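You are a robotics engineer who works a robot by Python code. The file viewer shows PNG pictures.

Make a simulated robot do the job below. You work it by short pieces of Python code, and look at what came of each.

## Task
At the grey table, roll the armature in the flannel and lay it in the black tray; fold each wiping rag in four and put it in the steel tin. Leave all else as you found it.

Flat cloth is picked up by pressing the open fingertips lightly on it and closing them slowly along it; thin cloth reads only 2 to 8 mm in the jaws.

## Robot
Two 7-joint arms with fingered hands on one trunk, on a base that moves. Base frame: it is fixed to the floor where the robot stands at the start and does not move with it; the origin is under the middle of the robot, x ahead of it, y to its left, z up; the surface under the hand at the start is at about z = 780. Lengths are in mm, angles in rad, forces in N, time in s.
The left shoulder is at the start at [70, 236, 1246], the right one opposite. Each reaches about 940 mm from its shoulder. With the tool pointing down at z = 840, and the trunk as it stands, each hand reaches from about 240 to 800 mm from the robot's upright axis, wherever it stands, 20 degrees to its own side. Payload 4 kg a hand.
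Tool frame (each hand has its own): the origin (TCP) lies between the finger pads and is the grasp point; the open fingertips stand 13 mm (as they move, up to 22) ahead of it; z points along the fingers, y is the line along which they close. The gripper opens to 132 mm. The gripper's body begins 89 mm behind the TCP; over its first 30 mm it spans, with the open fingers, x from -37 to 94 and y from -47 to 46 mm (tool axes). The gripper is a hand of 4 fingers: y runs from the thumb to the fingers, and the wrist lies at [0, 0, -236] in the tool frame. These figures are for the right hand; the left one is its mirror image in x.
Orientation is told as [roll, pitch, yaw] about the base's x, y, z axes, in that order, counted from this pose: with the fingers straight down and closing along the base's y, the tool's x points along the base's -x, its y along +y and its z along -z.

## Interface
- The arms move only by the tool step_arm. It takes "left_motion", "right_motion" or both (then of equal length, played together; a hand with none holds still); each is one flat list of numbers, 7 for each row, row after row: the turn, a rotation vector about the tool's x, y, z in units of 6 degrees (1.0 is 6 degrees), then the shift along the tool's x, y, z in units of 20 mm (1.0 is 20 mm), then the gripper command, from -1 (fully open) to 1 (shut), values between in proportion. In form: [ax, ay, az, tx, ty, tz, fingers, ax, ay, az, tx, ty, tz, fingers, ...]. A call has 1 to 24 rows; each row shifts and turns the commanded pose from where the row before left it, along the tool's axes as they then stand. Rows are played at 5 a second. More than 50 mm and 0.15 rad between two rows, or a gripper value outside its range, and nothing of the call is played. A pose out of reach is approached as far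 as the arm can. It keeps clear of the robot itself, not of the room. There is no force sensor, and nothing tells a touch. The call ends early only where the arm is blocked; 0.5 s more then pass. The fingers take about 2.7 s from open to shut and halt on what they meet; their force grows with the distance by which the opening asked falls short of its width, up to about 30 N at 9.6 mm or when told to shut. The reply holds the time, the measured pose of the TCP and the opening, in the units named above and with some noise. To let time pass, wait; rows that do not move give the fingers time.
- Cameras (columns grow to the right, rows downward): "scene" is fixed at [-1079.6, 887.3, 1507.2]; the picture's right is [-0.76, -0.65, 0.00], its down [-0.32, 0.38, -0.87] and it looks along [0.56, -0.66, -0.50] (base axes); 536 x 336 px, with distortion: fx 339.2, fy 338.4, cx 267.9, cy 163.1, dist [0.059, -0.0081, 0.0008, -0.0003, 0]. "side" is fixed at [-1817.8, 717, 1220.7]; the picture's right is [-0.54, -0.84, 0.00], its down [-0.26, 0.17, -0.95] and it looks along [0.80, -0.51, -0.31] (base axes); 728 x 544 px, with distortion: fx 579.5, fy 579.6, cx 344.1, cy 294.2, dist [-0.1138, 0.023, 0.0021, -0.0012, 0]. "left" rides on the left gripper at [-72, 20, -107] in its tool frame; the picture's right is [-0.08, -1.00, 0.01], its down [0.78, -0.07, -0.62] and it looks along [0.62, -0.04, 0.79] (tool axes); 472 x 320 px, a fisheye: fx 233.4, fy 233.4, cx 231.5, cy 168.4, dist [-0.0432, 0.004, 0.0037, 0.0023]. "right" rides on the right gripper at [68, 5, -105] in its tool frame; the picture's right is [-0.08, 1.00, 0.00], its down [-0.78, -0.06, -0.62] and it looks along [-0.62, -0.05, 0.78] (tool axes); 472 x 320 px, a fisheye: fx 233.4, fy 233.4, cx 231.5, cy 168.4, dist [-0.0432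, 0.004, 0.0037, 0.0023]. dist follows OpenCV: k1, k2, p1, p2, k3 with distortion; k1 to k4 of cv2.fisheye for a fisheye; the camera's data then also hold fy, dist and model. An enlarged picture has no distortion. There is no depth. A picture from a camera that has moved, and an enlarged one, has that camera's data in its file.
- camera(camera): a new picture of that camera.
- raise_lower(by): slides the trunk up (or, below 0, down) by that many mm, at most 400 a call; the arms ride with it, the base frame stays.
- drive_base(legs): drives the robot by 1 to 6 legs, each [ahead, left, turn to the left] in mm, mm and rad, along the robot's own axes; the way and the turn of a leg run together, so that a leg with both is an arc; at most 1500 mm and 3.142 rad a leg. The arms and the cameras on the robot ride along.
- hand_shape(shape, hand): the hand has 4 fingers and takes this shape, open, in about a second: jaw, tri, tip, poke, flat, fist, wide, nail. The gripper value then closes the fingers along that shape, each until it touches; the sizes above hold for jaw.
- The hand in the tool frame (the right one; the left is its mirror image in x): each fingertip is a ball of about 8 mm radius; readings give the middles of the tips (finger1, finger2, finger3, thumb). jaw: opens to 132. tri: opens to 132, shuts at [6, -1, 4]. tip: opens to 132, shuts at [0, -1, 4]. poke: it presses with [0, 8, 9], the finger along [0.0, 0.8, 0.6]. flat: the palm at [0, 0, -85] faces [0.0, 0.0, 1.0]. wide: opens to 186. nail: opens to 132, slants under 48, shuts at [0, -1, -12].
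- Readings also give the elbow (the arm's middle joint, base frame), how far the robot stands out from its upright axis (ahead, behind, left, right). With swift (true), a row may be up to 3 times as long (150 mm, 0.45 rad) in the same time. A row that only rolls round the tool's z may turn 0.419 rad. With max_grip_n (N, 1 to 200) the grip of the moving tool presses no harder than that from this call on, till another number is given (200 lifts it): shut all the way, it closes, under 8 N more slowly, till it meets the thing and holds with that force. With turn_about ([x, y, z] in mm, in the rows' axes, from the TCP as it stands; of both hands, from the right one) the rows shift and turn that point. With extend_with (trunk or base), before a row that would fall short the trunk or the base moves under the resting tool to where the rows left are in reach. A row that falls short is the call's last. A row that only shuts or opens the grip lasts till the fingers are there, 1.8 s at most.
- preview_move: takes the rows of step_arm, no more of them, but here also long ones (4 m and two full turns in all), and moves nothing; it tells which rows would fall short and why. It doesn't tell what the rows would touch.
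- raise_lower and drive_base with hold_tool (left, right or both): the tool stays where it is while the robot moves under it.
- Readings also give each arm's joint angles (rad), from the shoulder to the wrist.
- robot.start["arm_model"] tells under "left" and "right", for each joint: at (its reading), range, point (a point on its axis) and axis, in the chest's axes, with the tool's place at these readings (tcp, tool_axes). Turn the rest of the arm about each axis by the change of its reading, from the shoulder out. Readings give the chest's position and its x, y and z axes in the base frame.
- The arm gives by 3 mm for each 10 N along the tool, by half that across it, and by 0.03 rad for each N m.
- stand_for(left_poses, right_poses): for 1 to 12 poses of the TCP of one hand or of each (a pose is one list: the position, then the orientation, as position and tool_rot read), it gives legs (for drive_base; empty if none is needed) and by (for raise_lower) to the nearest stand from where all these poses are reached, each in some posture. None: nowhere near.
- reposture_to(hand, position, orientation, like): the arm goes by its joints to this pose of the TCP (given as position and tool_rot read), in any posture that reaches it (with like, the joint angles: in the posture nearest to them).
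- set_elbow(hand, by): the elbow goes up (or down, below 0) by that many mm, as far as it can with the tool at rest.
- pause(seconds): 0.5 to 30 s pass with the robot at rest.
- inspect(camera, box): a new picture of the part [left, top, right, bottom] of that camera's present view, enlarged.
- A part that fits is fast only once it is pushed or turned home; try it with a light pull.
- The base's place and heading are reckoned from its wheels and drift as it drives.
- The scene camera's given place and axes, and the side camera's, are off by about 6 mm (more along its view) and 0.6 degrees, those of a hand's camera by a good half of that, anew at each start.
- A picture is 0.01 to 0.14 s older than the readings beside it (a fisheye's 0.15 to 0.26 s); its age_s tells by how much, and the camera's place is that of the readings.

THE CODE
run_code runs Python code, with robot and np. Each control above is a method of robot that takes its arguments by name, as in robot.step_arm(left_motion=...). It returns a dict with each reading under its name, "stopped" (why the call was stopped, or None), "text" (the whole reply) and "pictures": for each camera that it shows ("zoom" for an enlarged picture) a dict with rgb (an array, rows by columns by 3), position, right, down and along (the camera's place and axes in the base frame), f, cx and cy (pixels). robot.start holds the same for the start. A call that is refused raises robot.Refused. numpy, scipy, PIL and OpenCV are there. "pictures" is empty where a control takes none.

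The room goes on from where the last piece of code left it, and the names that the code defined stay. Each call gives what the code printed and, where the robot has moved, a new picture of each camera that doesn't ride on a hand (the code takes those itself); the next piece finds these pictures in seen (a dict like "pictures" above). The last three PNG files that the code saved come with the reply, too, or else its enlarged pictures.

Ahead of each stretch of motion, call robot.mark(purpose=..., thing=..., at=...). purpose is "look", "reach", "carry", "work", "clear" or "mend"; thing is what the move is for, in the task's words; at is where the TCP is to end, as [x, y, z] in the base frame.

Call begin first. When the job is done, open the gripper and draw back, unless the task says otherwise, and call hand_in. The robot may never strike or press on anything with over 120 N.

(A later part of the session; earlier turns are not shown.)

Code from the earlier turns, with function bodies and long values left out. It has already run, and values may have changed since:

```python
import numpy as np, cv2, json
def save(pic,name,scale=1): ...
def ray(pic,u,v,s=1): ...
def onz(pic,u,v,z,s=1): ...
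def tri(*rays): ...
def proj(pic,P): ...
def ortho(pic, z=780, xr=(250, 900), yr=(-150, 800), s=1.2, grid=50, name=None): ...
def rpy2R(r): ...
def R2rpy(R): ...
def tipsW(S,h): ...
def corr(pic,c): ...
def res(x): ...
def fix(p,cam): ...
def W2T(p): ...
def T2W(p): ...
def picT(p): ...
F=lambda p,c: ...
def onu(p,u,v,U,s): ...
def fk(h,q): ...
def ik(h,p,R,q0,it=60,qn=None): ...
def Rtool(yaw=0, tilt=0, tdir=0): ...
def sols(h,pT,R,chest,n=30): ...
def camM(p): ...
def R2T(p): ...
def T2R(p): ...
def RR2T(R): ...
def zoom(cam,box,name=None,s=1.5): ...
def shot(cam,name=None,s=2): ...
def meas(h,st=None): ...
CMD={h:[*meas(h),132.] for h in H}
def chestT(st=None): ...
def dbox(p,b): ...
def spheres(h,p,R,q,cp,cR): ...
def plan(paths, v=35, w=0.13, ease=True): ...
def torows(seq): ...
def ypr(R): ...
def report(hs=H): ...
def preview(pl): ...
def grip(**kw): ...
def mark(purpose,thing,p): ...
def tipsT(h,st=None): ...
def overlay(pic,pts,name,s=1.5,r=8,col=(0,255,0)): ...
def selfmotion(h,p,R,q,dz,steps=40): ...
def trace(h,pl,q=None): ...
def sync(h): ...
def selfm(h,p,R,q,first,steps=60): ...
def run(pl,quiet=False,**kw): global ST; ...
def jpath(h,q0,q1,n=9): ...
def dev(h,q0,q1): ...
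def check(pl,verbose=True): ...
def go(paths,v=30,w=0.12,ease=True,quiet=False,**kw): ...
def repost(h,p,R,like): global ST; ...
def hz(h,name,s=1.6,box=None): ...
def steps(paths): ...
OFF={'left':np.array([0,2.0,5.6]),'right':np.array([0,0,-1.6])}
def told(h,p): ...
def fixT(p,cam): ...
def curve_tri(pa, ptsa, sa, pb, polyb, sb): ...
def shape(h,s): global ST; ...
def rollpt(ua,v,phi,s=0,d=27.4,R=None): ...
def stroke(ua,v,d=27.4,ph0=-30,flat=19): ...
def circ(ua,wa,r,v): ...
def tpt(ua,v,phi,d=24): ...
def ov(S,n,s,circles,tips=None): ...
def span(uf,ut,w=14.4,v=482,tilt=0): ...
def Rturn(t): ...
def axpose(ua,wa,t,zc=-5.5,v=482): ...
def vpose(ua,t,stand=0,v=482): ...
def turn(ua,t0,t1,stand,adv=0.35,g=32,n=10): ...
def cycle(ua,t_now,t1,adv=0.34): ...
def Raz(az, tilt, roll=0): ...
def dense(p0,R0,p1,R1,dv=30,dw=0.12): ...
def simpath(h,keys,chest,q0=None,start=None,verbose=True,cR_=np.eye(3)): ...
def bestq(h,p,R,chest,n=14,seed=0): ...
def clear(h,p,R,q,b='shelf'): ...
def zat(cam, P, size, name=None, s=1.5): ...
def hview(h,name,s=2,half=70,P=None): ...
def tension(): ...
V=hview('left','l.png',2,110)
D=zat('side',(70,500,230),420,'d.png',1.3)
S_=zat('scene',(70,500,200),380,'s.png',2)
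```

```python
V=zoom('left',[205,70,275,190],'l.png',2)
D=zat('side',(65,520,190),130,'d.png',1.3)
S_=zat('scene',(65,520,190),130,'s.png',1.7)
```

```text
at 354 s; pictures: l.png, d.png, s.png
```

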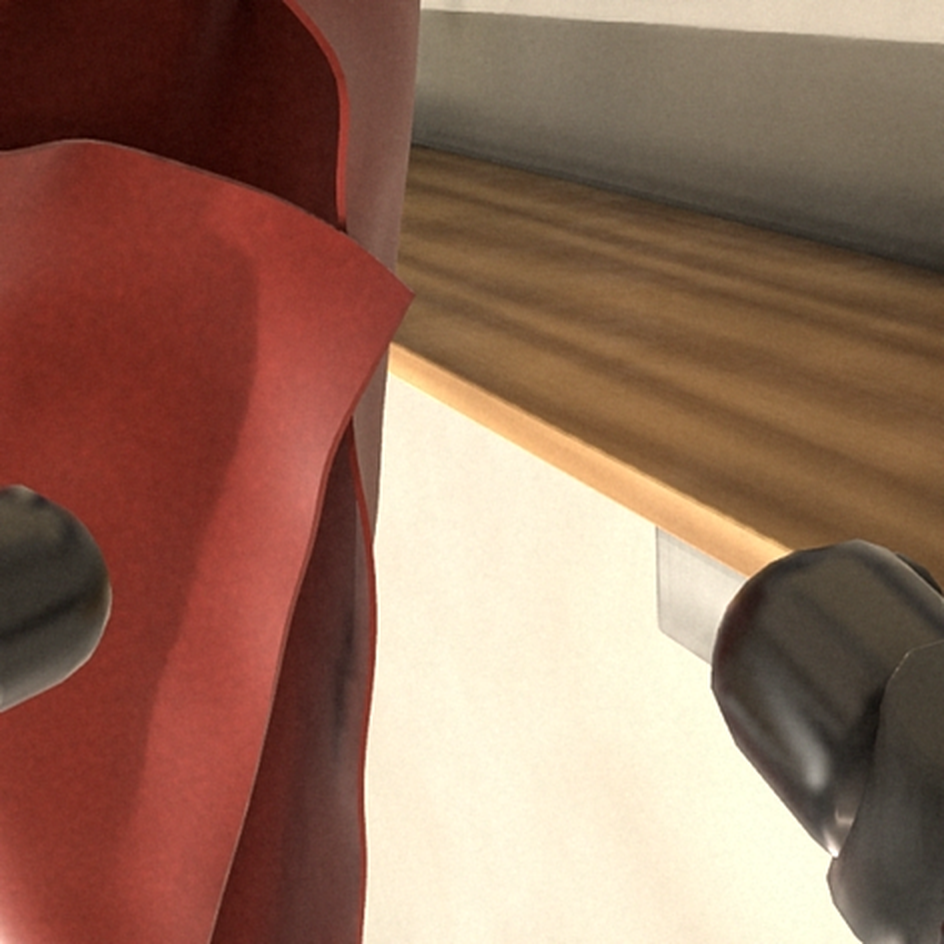

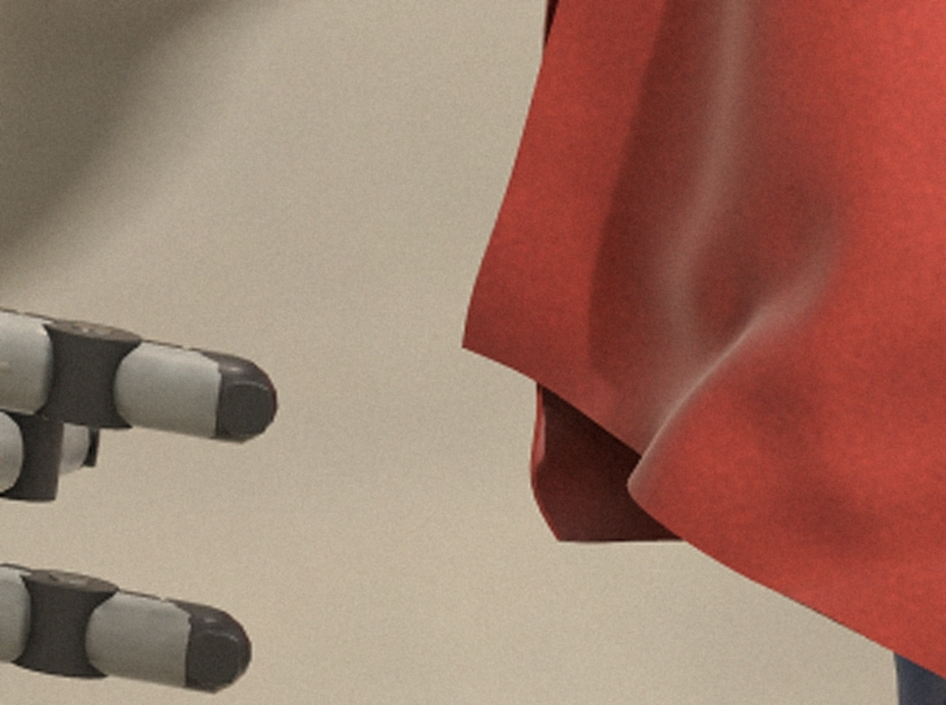

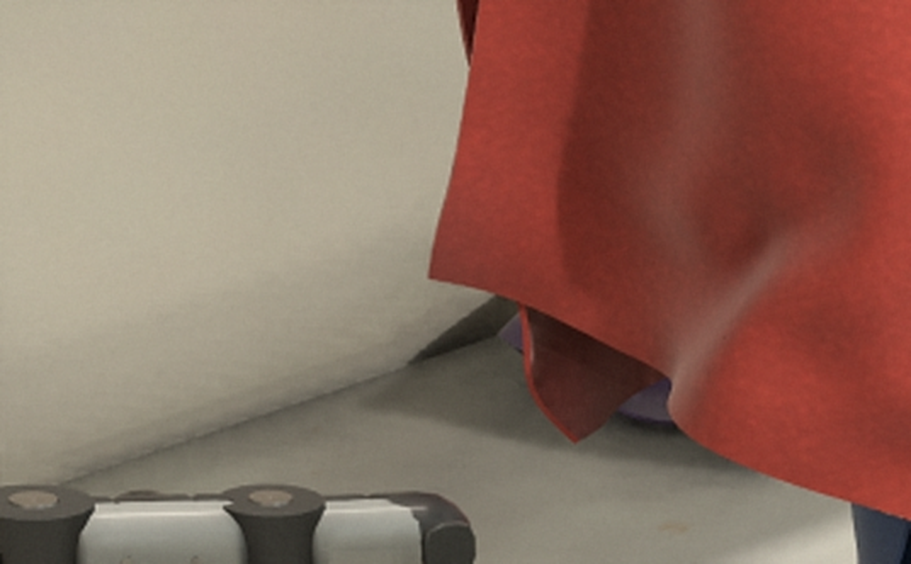

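```python
print('K3',tri(ray(V,414,294,2),ray(D,463,347,1.3),ray(S_,429,278,1.7)))
print('side'); _=curve_tri(V,[(380,360),(335,450),(300,590)],2,D,[(463,347),(478,280),(510,180),(545,50),(560,0)],1.3)
print('bottom'); _=curve_tri(V,[(380,260),(345,232),(250,185),(100,140)],2,D,[(463,347),(537,380),(600,420),(640,455),(628,488),(660,520)],1.3)
print('far wing'); _=curve_tri(V,[(335,60),(345,120),(343,220),(352,420),(372,560)],2,D,[(558,540),(533,490),(538,430),(538,380),(542,250),(545,50),(548,0)],1.3)
print(tipsT('left')-OFF['left'])
```

```text
K3 (array([ 71.75, 521.03, 190.62]), [0.7, 0.7, 0.4])
side
(380, 360) [ 66.5 520.3 197.2] [0.1, 0.1]
(335, 450) [ 60.2 517.7 208.1] [0.0, 0.0]
(300, 590) [ 55.4 509.8 228.9] [0.0, 0.0]
bottom
(380, 260) [ 70.1 513.6 186.8] [0.1, 0.1]
(345, 232) [ 67.5 508.8 183.7] [0.1, 0.1]
(250, 185) [ 57.8 502.3 177.3] [0.1, 0.1]
(100, 140) [ 40.  501.5 169.5] [0.0, 0.0]
far wing
(335, 60) [ 67.  513.5 163.2] [0.0, 0.0]
(345, 120) [ 68.  511.9 170.1] [0.0, 0.0]
(343, 220) [ 67.  510.1 181.8] [0.1, 0.1]
(352, 420) [ 66.8 505.6 208.3] [0.1, 0.1]
(372, 560) [ 69.1 501.1 230.6] [0.3, 0.3]
[[-61.29 597.37 157.01]
 [  6.47 602.06 188.76]
 [-67.76 588.44 201.52]
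 [ 64.06 625.4  199.86]]
at 354 s; pictures: none, as the robot has not moved
```

```python
Rk=Raz(-84,85,-90); pk=told('left',np.array([48,509,202])-5*Rk[:,2])
mark('reach','red wiping rag',pk)
go({'left':[(pk-Rk[:,2]*35,Rk,24,20),(pk,Rk,24,8)]},v=20)
print(tipsT('left')-OFF['left'])
V=hview('left','l.png',2,60)
S_=zat('scene',(55,510,200),130,'s.png',1.7)
```

```text
left rows 10 ikerr 0.000 {} q [ 1.    0.88 -1.87  1.56  0.28  0.76 -0.58] min margin 0.65 (J3)
left at [ 45.2 515.1 208.9] err [-2.3 -0.9  0.9] rot err 0.005 grip 25.2 q [1.009, 0.89, -1.887, 1.588, 0.291, 0.737, -0.586]
t 357.1
[[-52.65 511.91 181.21]
 [ 25.81 505.45 203.08]
 [-51.18 508.12 226.85]
 [ 65.57 511.7  203.37]]
at 360 s; pictures: scene, side, l.png, s.png
```

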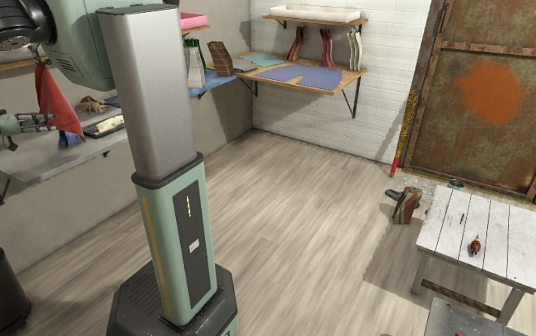

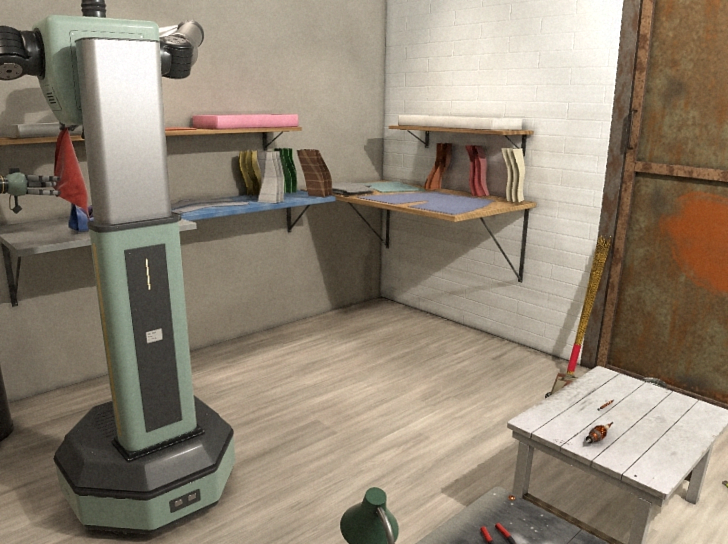

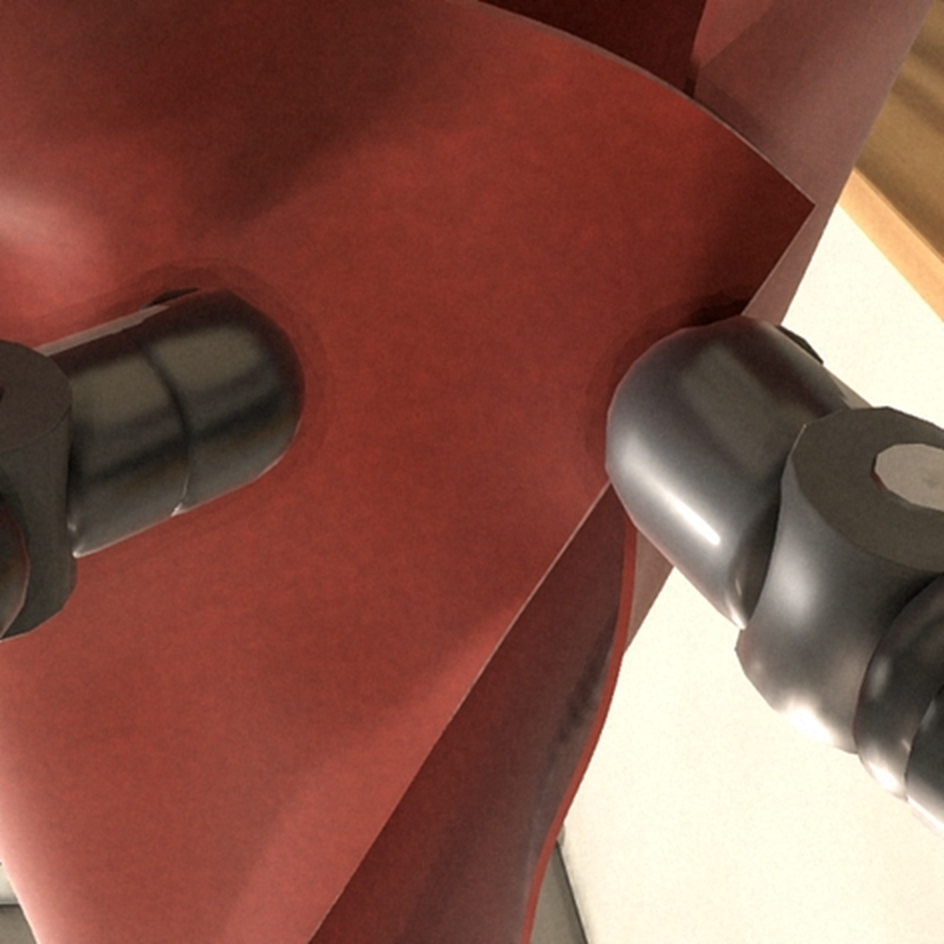

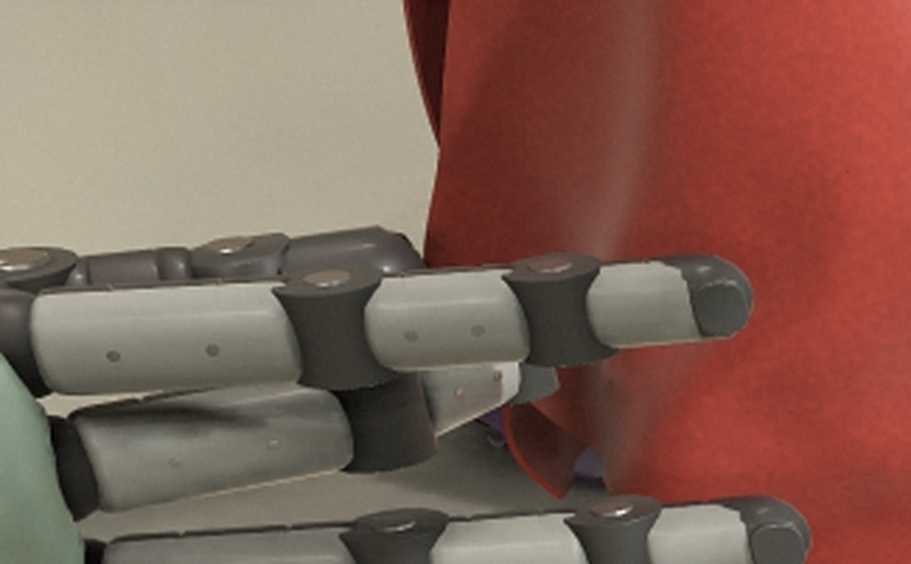

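```python
mark('mend','red wiping rag',pk+[8,3,-4])
Rk=Raz(-92,85,-90)
go({'left':[(pk+[9,3,-4],Rk,44,5)]},v=5)
print(tipsT('left')-OFF['left'])
V=hview('left','l.png',2,60)
S_=zat('scene',(55,510,200),130,'s.png',1.7)
Vr=zat('right',(55,510,200),130,'r.png',1.7)
```

```text
left rows 4 ikerr 0.000 {} q [ 1.05  0.8  -1.9   1.4   0.24  0.95 -0.56] min margin 0.67 (J3)
left at [ 54.8 517.4 204.5] err [-1.7 -1.5  0.5] rot err 0.006 grip 44.1 q [1.052, 0.808, -1.895, 1.429, 0.232, 0.934, -0.569]
t 362.3
[[-46.9  532.41 176.43]
 [ 25.   511.82 198.42]
 [-46.44 528.38 222.85]
 [ 85.58 509.99 198.64]]
at 367 s; pictures: scene, side, l.png, s.png, r.png
```

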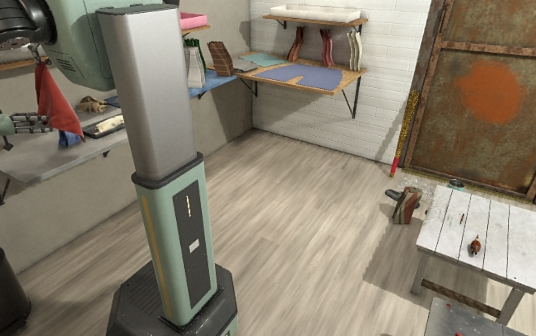

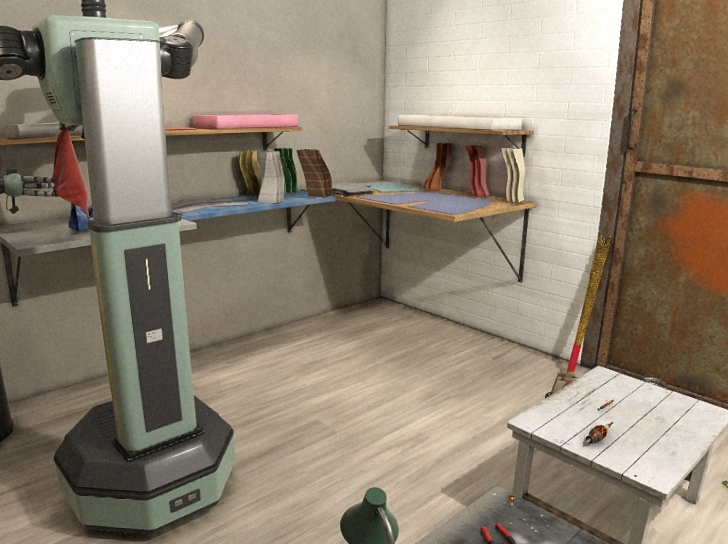

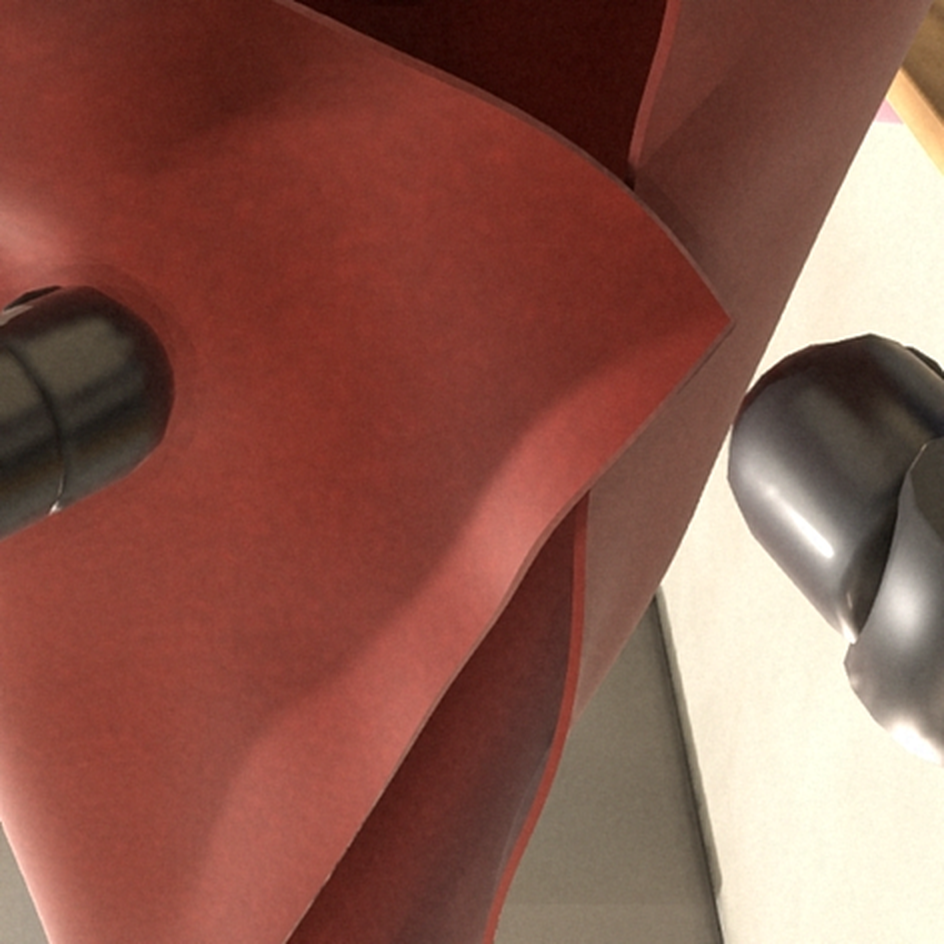

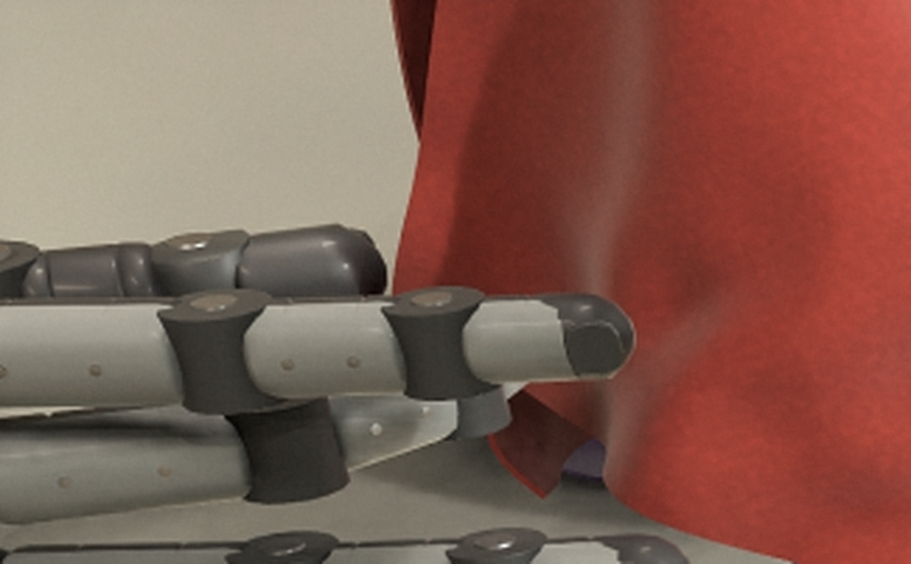

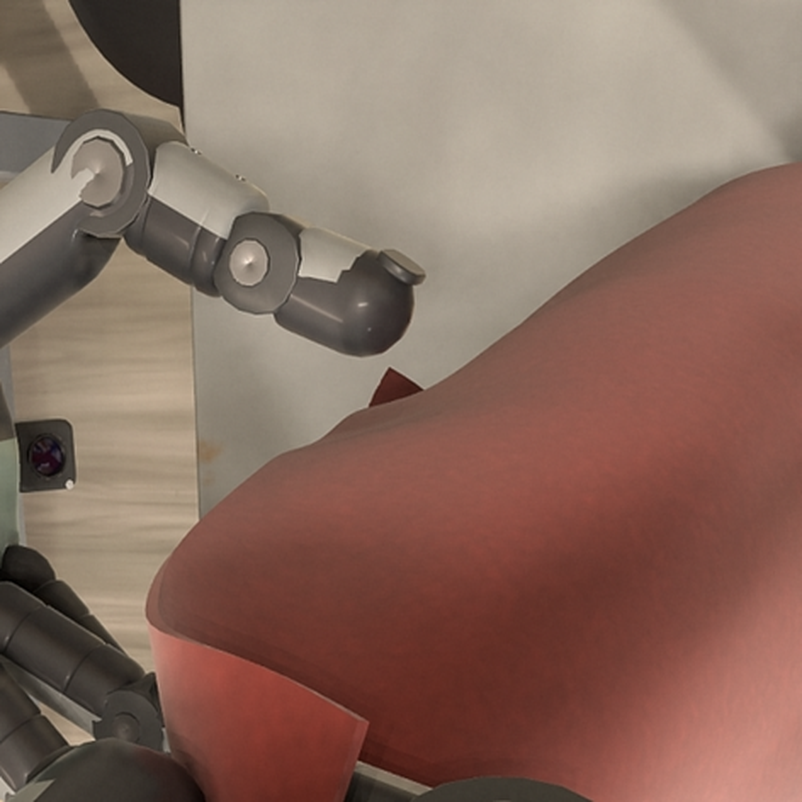

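```python
k3=tri(ray(V,733,321,2),ray(Vr,389,368,1.7)); print('K3',k3)
print('thumb',tri(ray(V,820,440,2),ray(Vr,362,305,1.7)))
print('side',[x[0].round(1) for x in curve_tri(V,[(590,490),(500,610),(400,760)],2,S_,[(385,330),(395,270),(405,210),(420,145),(435,0)],1.7)])
print('far',[x[0].round(1) for x in curve_tri(V,[(670,5),(650,90),(635,170)],2,S_,[(545,497),(510,470),(490,435),(480,380)],1.7)])
p,R_=meas('left'); p=p-OFF['left']; print('in tool',R_.T@(k3[0]-p))
```

```text
K3 (array([ 71.14, 512.16, 185.81]), [1.3, 1.3])
thumb (array([ 80.81, 513.67, 194.13]), [0.6, 0.6])
(590, 490) [ 63.6 518.4 197. ] [0.0, 0.0]
(500, 610) [ 59.1 514.1 210.8] [0.0, 0.0]
(400, 760) [ 53.2 505.9 233. ] [0.0, 0.0]
side [array([ 63.6, 518.4, 197. ]), array([ 59.1, 514.1, 210.8]), array([ 53.2, 505.9, 233. ])]
(670, 5) [ 64.7 509.  165.7] [0.0, 0.0]
(650, 90) [ 64.5 508.2 171.6] [0.0, 0.0]
(635, 170) [ 64.4 507.7 177.1] [0.3, 0.3]
far [array([ 64.7, 509. , 165.7]), array([ 64.5, 508.2, 171.6]), array([ 64.4, 507.7, 177.1])]
in tool [-12.82 -16.49   3.71]
at 367 s; pictures: none, as the robot has not moved
```

```python
mark('mend','red wiping rag',(75,590,198))
go({'left':[((55,560,200),None,46),((72,600,198),Raz(-88,85,-90),46)],'right':[((55,450,385),Rtool(185,32,65),None),((98,455,382),Rtool(224,30,68),None)]},v=18,w=0.11)
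V=hview('left','l.png',2,90)
D=zat('side',(90,510,200),260,'d.png',1.3)
S_=zat('scene',(90,510,200),260,'s.png',1.8)
```

```text
left rows 10 ikerr 0.001 {} q [ 1.    0.9  -1.84  1.31  0.28  1.07 -0.53] min margin 0.67 (J3)
right rows 10 ikerr 0.001 {} q [ 2.    0.56 -1.96  1.92 -0.78  0.18 -2.46] min margin 0.37 (J4)
left at [ 70.1 599.1 198.9] err [-1.9 -0.9  0.9] rot err 0.004 grip 46.2 q [0.998, 0.915, -1.84, 1.351, 0.26, 1.051, -0.55]
right at [ 97.6 454.2 382.7] err [-0.4 -0.8  0.7] rot err 0.005 grip 0.0 q [2.011, 0.578, -1.957, 1.944, -0.782, 0.178, -2.449]
t 370.1
at 373 s; pictures: scene, side, l.png, d.png, s.png
```

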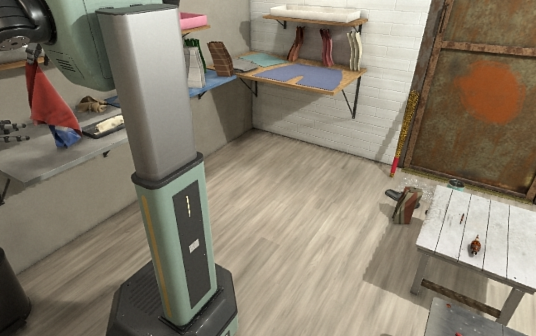

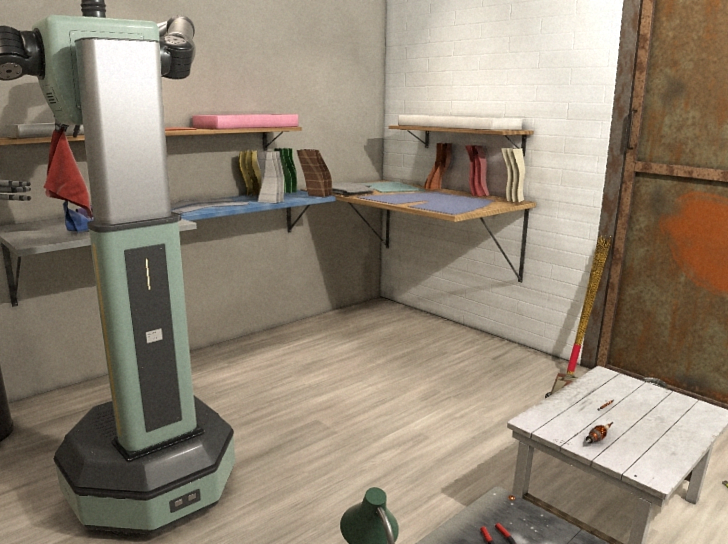

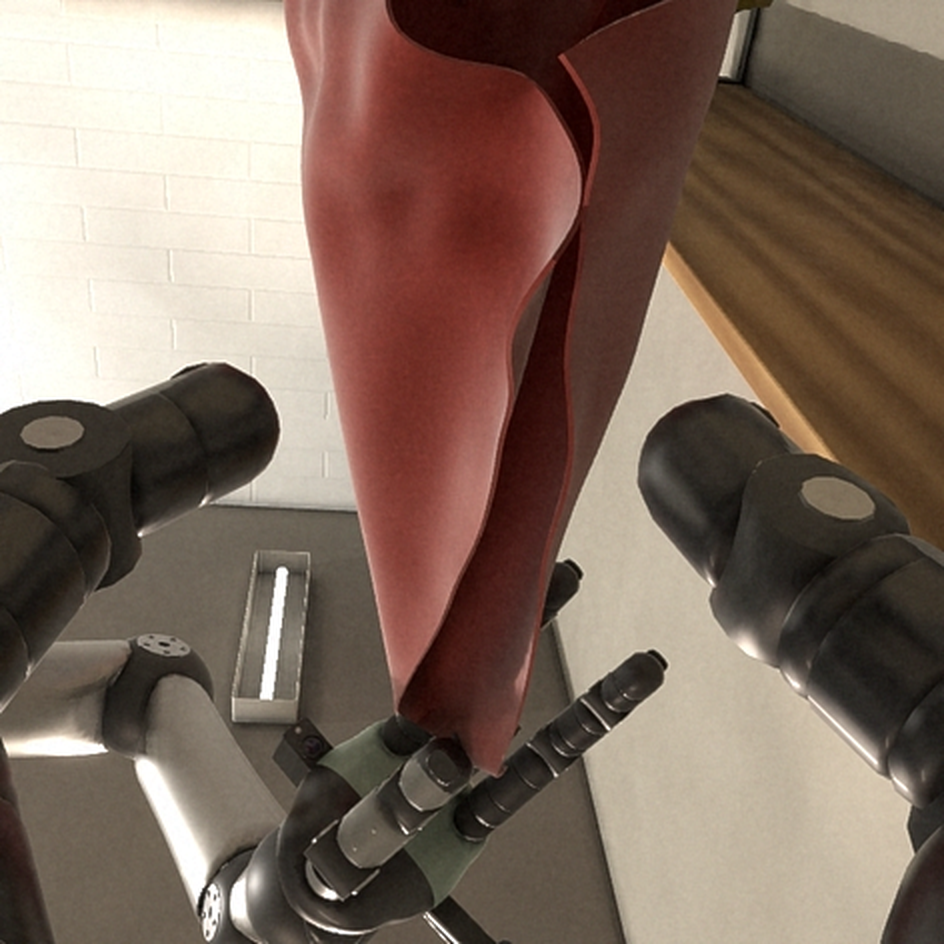

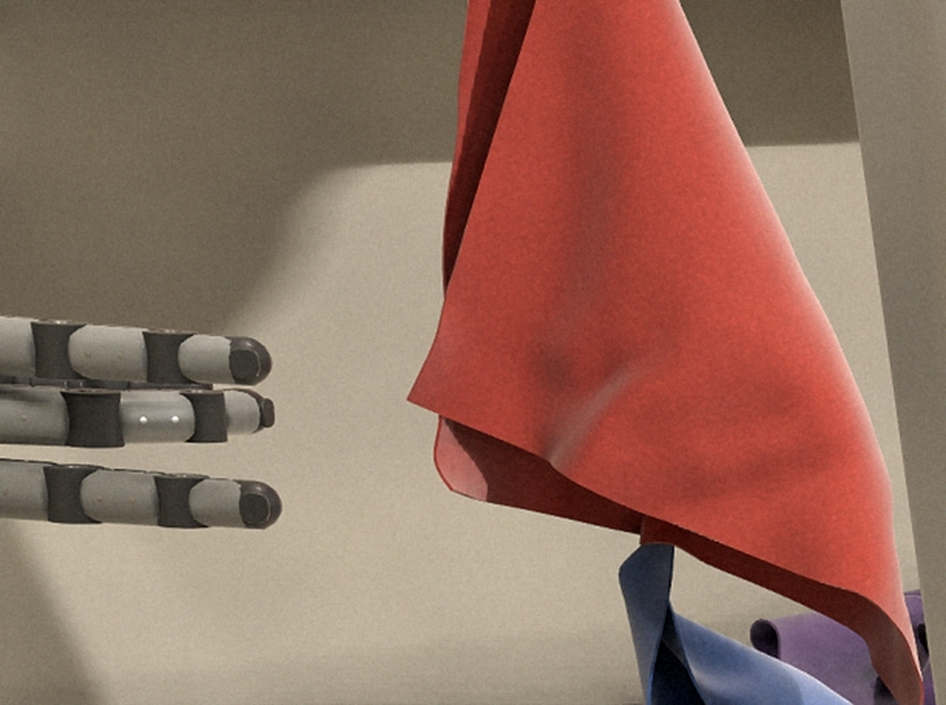

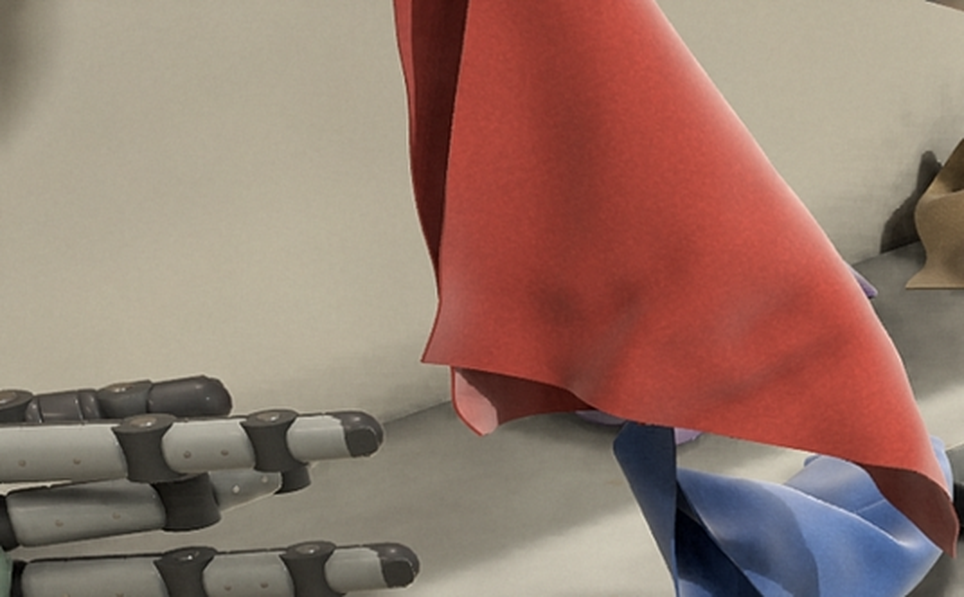

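```python
k3=tri(ray(V,557,258,2),ray(D,407,400,1.3),ray(S_,422,361,1.8)); print('K3',k3)
print('side'); _=curve_tri(V,[(535,288),(513,335),(510,400),(495,480)],2,D,[(407,400),(430,355),(445,305),(465,230),(490,150)],1.3)
print('bottom'); _=curve_tri(V,[(574,228),(582,200),(575,150),(550,100),(520,70),(440,52)],2,D,[(407,400),(440,415),(500,438),(552,463),(600,495)],1.3)
print('far wing'); _=curve_tri(V,[(562,57),(592,110),(595,160),(583,220),(573,300),(570,380),(570,470)],2,D,[(450,490),(435,460),(438,430),(441,410),(443,300),(445,230),(455,150)],1.3)
print(tipsT('left')-OFF['left'])
```

```text
K3 (array([ 88.84, 534.89, 185.72]), [0.7, 0.9, 0.4])
side
(535, 288) [ 86.1 533.2 190.7] [0.1, 0.1]
(513, 335) [ 84.5 526.3 201.9] [0.0, 0.0]
(510, 400) [ 86.9 518.4 218.2] [0.1, 0.1]
(495, 480) [ 87.5 509.  241.1] [0.0, 0.0]
bottom
(574, 228) [ 92.2 527.6 182.2] [0.1, 0.1]
(582, 200) [ 93.9 521.8 178.9] [0.0, 0.0]
(575, 150) [ 93.5 511.3 173.2] [0.1, 0.1]
(550, 100) [ 89.6 501.2 167.2] [0.1, 0.1]
(520, 70) [ 84.3 495.4 163.4] [0.1, 0.1]
(440, 52) [ 69.6 494.6 161.8] [0.1, 0.1]
far wing
(562, 57) [ 86.3 526.9 156.4] [0.1, 0.1]
(592, 110) [ 92.  528.  163.5] [0.1, 0.1]
(595, 160) [ 94.1 526.4 171.2] [0.1, 0.1]
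(583, 220) [ 94.3 523.4 181.7] [0.0, 0.0]
(573, 300) [ 95.5 520.4 197.1] [0.2, 0.2]
(570, 380) [ 98.1 516.9 214. ] [0.1, 0.1]
(570, 470) [102.3 512.  236.2] [0.1, 0.1]
[[-32.49 606.75 170.66]
 [ 39.5  590.37 192.88]
 [-31.82 602.67 217.08]
 [102.17 595.08 193.3 ]]
at 373 s; pictures: none, as the robot has not moved
```

```python
Rk=Raz(-88,85,-90)
def padpose(h,pad,R_,g,which):
    # TCP (told) so that the thumb (which=-1) or middle finger (+1) centre is at pad
    return told(h,np.array(pad,float)-R_@np.array([0,which*(g/2+9),4.0]))+(np.array([2,1,-0.9]) if h=='left' else np.array([0.8,0.6,-0.7]))
W_=[(102,548,194),(101,530.5,194),(89,527.5,194),(81,519,195)]
mark('reach','red wiping rag',padpose('left',W_[-1],Rk,30,-1))
pl=plan({'left':[(padpose('left',W_[0],Rk,30,-1),Rk,30,18),(padpose('left',W_[1],Rk,30,-1),Rk,30,8)]},v=18); assert check(pl); run(pl)
print(tipsT('left')-OFF['left'])
V=hview('left','l.png',2,60)
Vr=zat('right',(90,525,195),110,'r.png',1.7)
```

```text
left rows 6 ikerr 0.001 {} q [ 1.01  0.81 -1.83  1.36  0.24  0.94 -0.54] min margin 0.73 (J3)
left at [ 76.8 535.1 200.2] err [-2.  -1.5  1.2] rot err 0.002 grip 29.1 q [1.031, 0.819, -1.881, 1.386, 0.29, 0.92, -0.524]
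t 374.3
[[-25.72 542.53 172.28]
 [ 54.55 526.49 193.76]
 [-24.06 538.82 218.33]
 [102.06 530.05 194.8 ]]
at 375 s; pictures: scene, side, l.png, r.png
```

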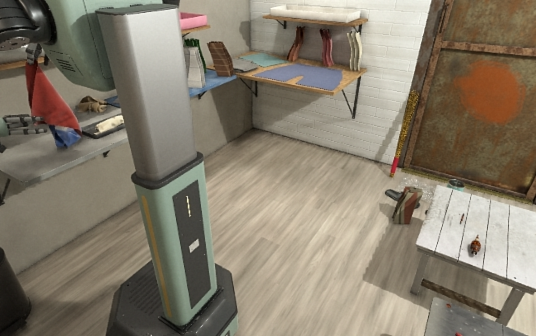

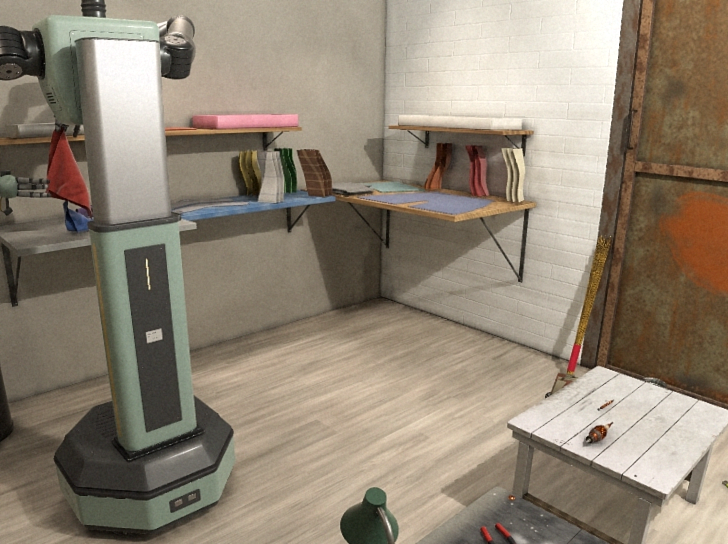

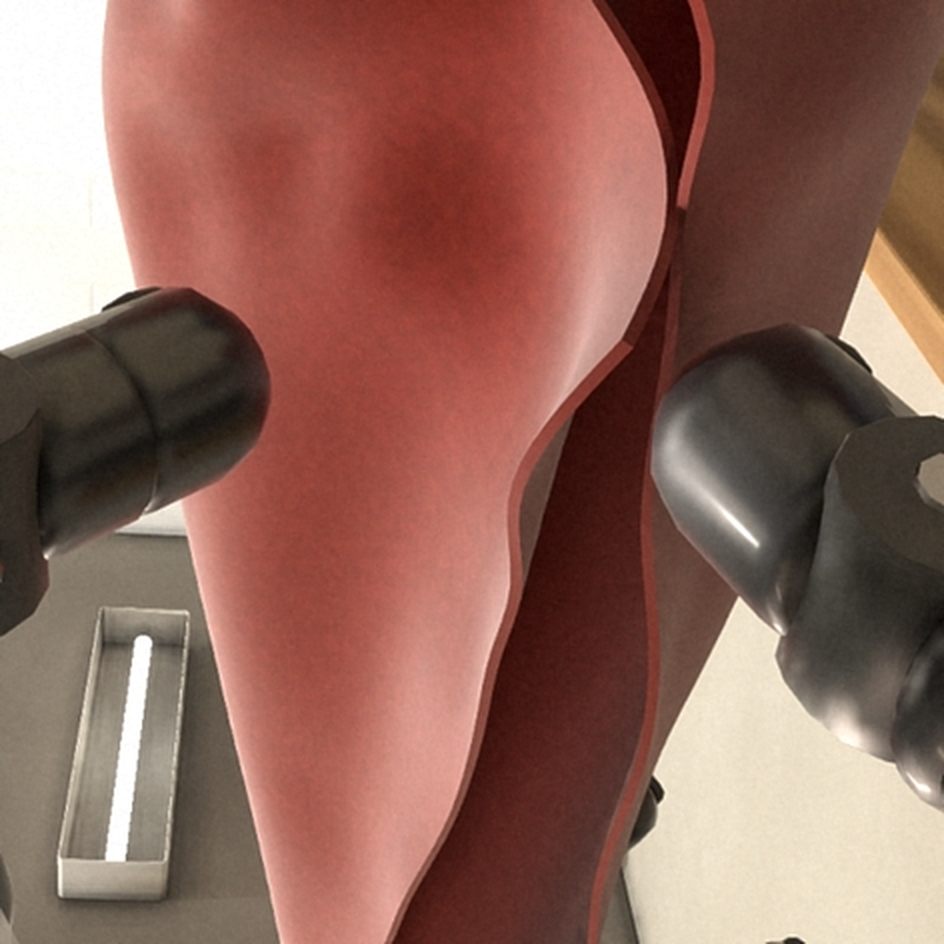

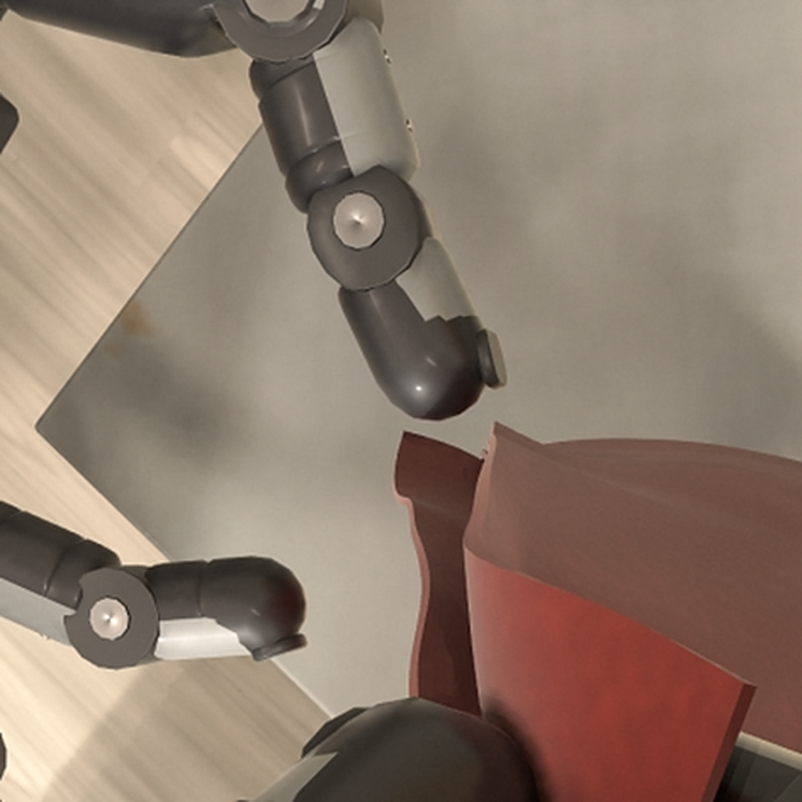

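```python
k3=tri(ray(V,632,345,2),ray(Vr,405,432,1.7)); th=tri(ray(V,748,425,2),ray(Vr,435,372,1.7)); fi=tri(ray(V,180,385,2),ray(Vr,262,598,1.7))
print(k3,th,fi)
print('side'); _=curve_tri(V,[(575,405),(520,480),(515,570),(490,680)],2,Vr,[(405,432),(396,470),(394,492),(412,505),(422,550),(424,600),(412,680)],1.7)
print('far'); _=curve_tri(V,[(705,60),(685,200),(660,400),(648,550)],2,Vr,[(497,424),(486,450),(478,500),(468,545)],1.7)
```

```text
(array([ 88.42, 529.11, 184.56]), [0.2, 0.2]) (array([ 98.42, 529.62, 190.28]), [0.7, 0.7]) (array([ 55.39, 528.14, 190.53]), [0.7, 0.7])
side
(575, 405) [ 85.6 525.1 191.6] [0.0, 0.0]
(520, 480) [ 83.2 520.  201.3] [0.0, 0.0]
(515, 570) [ 85.2 512.7 214.6] [0.0, 0.0]
(490, 680) [ 85.7 505.  232.4] [0.0, 0.0]
far
(705, 60) [ 91.8 520.8 166.4] [0.0, 0.0]
(685, 200) [ 92.9 518.  177.6] [0.0, 0.0]
(660, 400) [ 95.  513.4 196.6] [0.0, 0.0]
(648, 550) [ 97.5 509.8 213.6] [0.0, 0.0]
at 375 s; pictures: none, as the robot has not moved
```

```python
p=CMD['left'][0].copy()
pl=plan({'left':[(p+[-0.5,-5.5,0],None,None,4),(p+[-11.5,-9,0],None,None,4),(p+[-19,-17,0.5],None,None,4)]},v=4); assert check(pl); run(pl)
V=hview('left','l.png',1.7,60)
Vr=zat('right',(85,520,195),110,'r.png',1.7)
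```

```text
left rows 9 ikerr 0.000 {} q [ 1.03  0.82 -1.9   1.44  0.29  0.87 -0.54] min margin 0.67 (J3)
left at [ 58.1 518.8 200. ] err [-1.8 -0.8  0.5] rot err 0.002 grip 29.4 q [1.031, 0.831, -1.901, 1.466, 0.283, 0.853, -0.555]
t 376.6
at 377 s; pictures: scene, side, l.png, r.png
```

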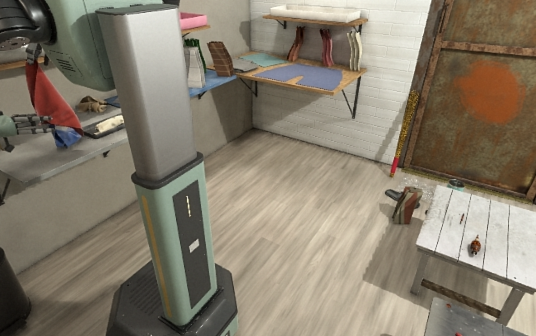

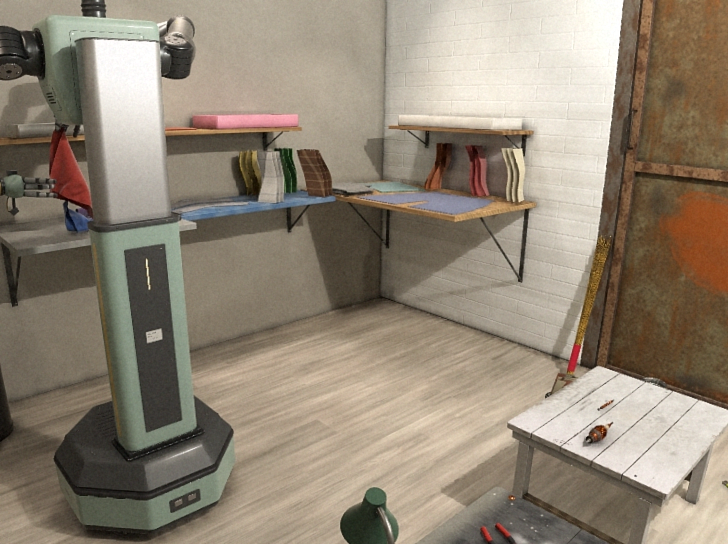

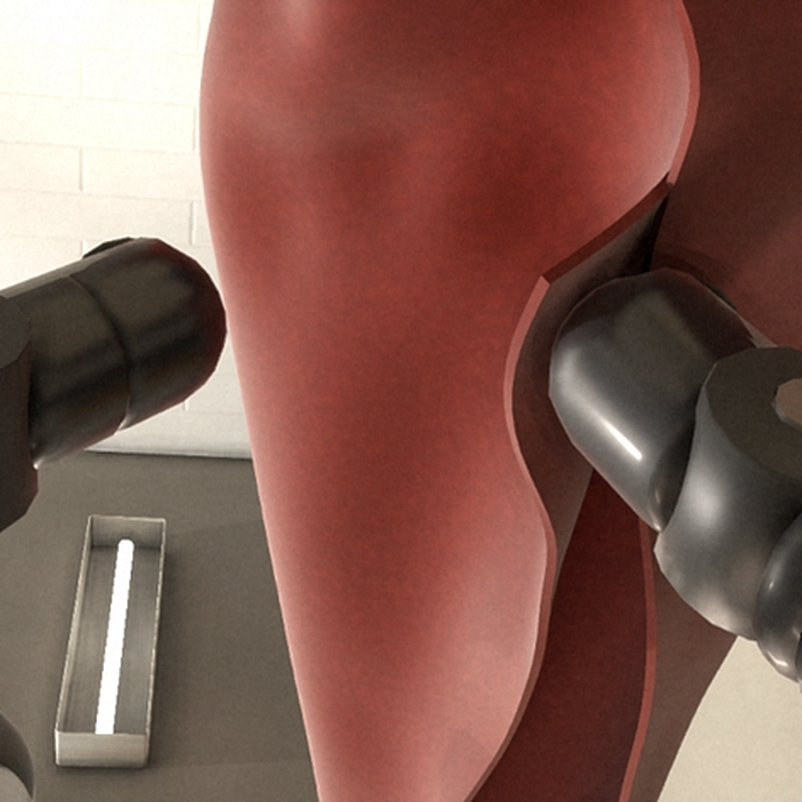

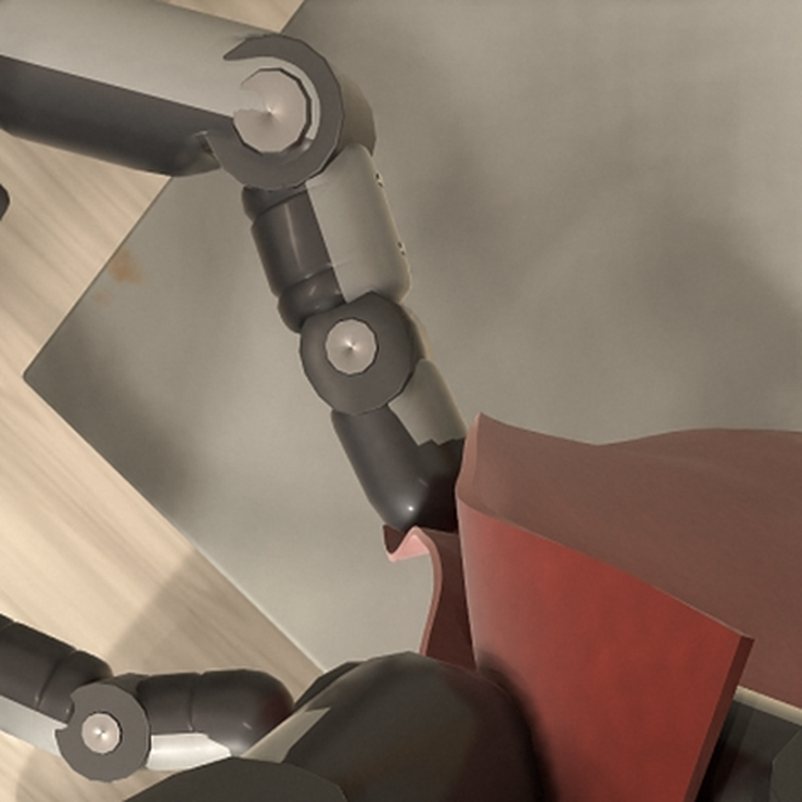

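```python
p,R_=meas('left'); p=p-OFF['left']
k3=tri(ray(V,543,279,1.7),ray(Vr,385,526,1.7)); th=tri(ray(V,635,350,1.7),ray(Vr,420,478,1.7)); print(k3,th)
o=curve_tri(V,[(520,325),(508,380),(515,450),(548,530),(543,630)],1.7,Vr,[(385,526),(387,545),(394,560),(404,545),(415,528),(430,542),(437,575),(432,615),(422,655)],1.7)
print([ (R_.T@(x[0]-th[0])).round(1) for x in [k3]+o])
```

```text
(array([ 69.63, 516.74, 181.96]), [0.7, 0.7]) (array([ 79.43, 515.53, 188.63]), [1.3, 1.3])
(520, 325) [ 69.  511.3 188.9] [0.0, 0.0]
(508, 380) [ 71.4 499.9 200.6] [0.0, 0.0]
(515, 450) [ 73.6 498.5 209.3] [0.0, 0.0]
(548, 530) [ 75.5 509.6 211.4] [0.0, 0.0]
(543, 630) [ 78.2 505.9 226.6] [0.0, 0.0]
[array([-6.8,  9.8, -1. ]), array([ 0.6, 10.6,  3.8]), array([13.2,  8.6, 14.3]), array([22.1,  6.4, 15. ]), array([23.2,  4.1,  3.8]), array([38.6,  1.6,  6.3])]
at 377 s; pictures: none, as the robot has not moved
```

```python
mark('mend','red wiping rag',(90,555,385))
go({'left':[((62,590,200),None,40),((60,690,200),Raz(-85,85,-90),44)],'right':[((97,475,383),None,None),((85,555,388),Rtool(215,32,72),None)]},v=22)
V=hview('left','l.png',2,90)
D=zat('side',(90,580,200),300,'d.png',1.3)
S_=zat('scene',(90,560,170),340,'s.png',1.8)
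```

```text
left rows 9 ikerr 0.000 {} q [ 0.94  1.02 -1.81  1.26  0.36  1.2  -0.48] min margin 0.67 (J3)
right rows 9 ikerr 0.001 {} q [ 1.94  0.35 -1.86  1.82 -0.78  0.15 -2.17] min margin 0.54 (J7)
left at [ 58.1 689.5 200.9] err [-1.9 -0.5  0.9] rot err 0.005 grip 41.4 q [0.941, 1.044, -1.799, 1.295, 0.325, 1.192, -0.51]
right at [ 84.3 554.  388.2] err [-0.7 -1.   0.2] rot err 0.004 grip 0.0 q [1.95, 0.363, -1.866, 1.847, -0.77, 0.143, -2.161]
t 379.7
at 384 s; pictures: scene, side, l.png, d.png, s.png
```

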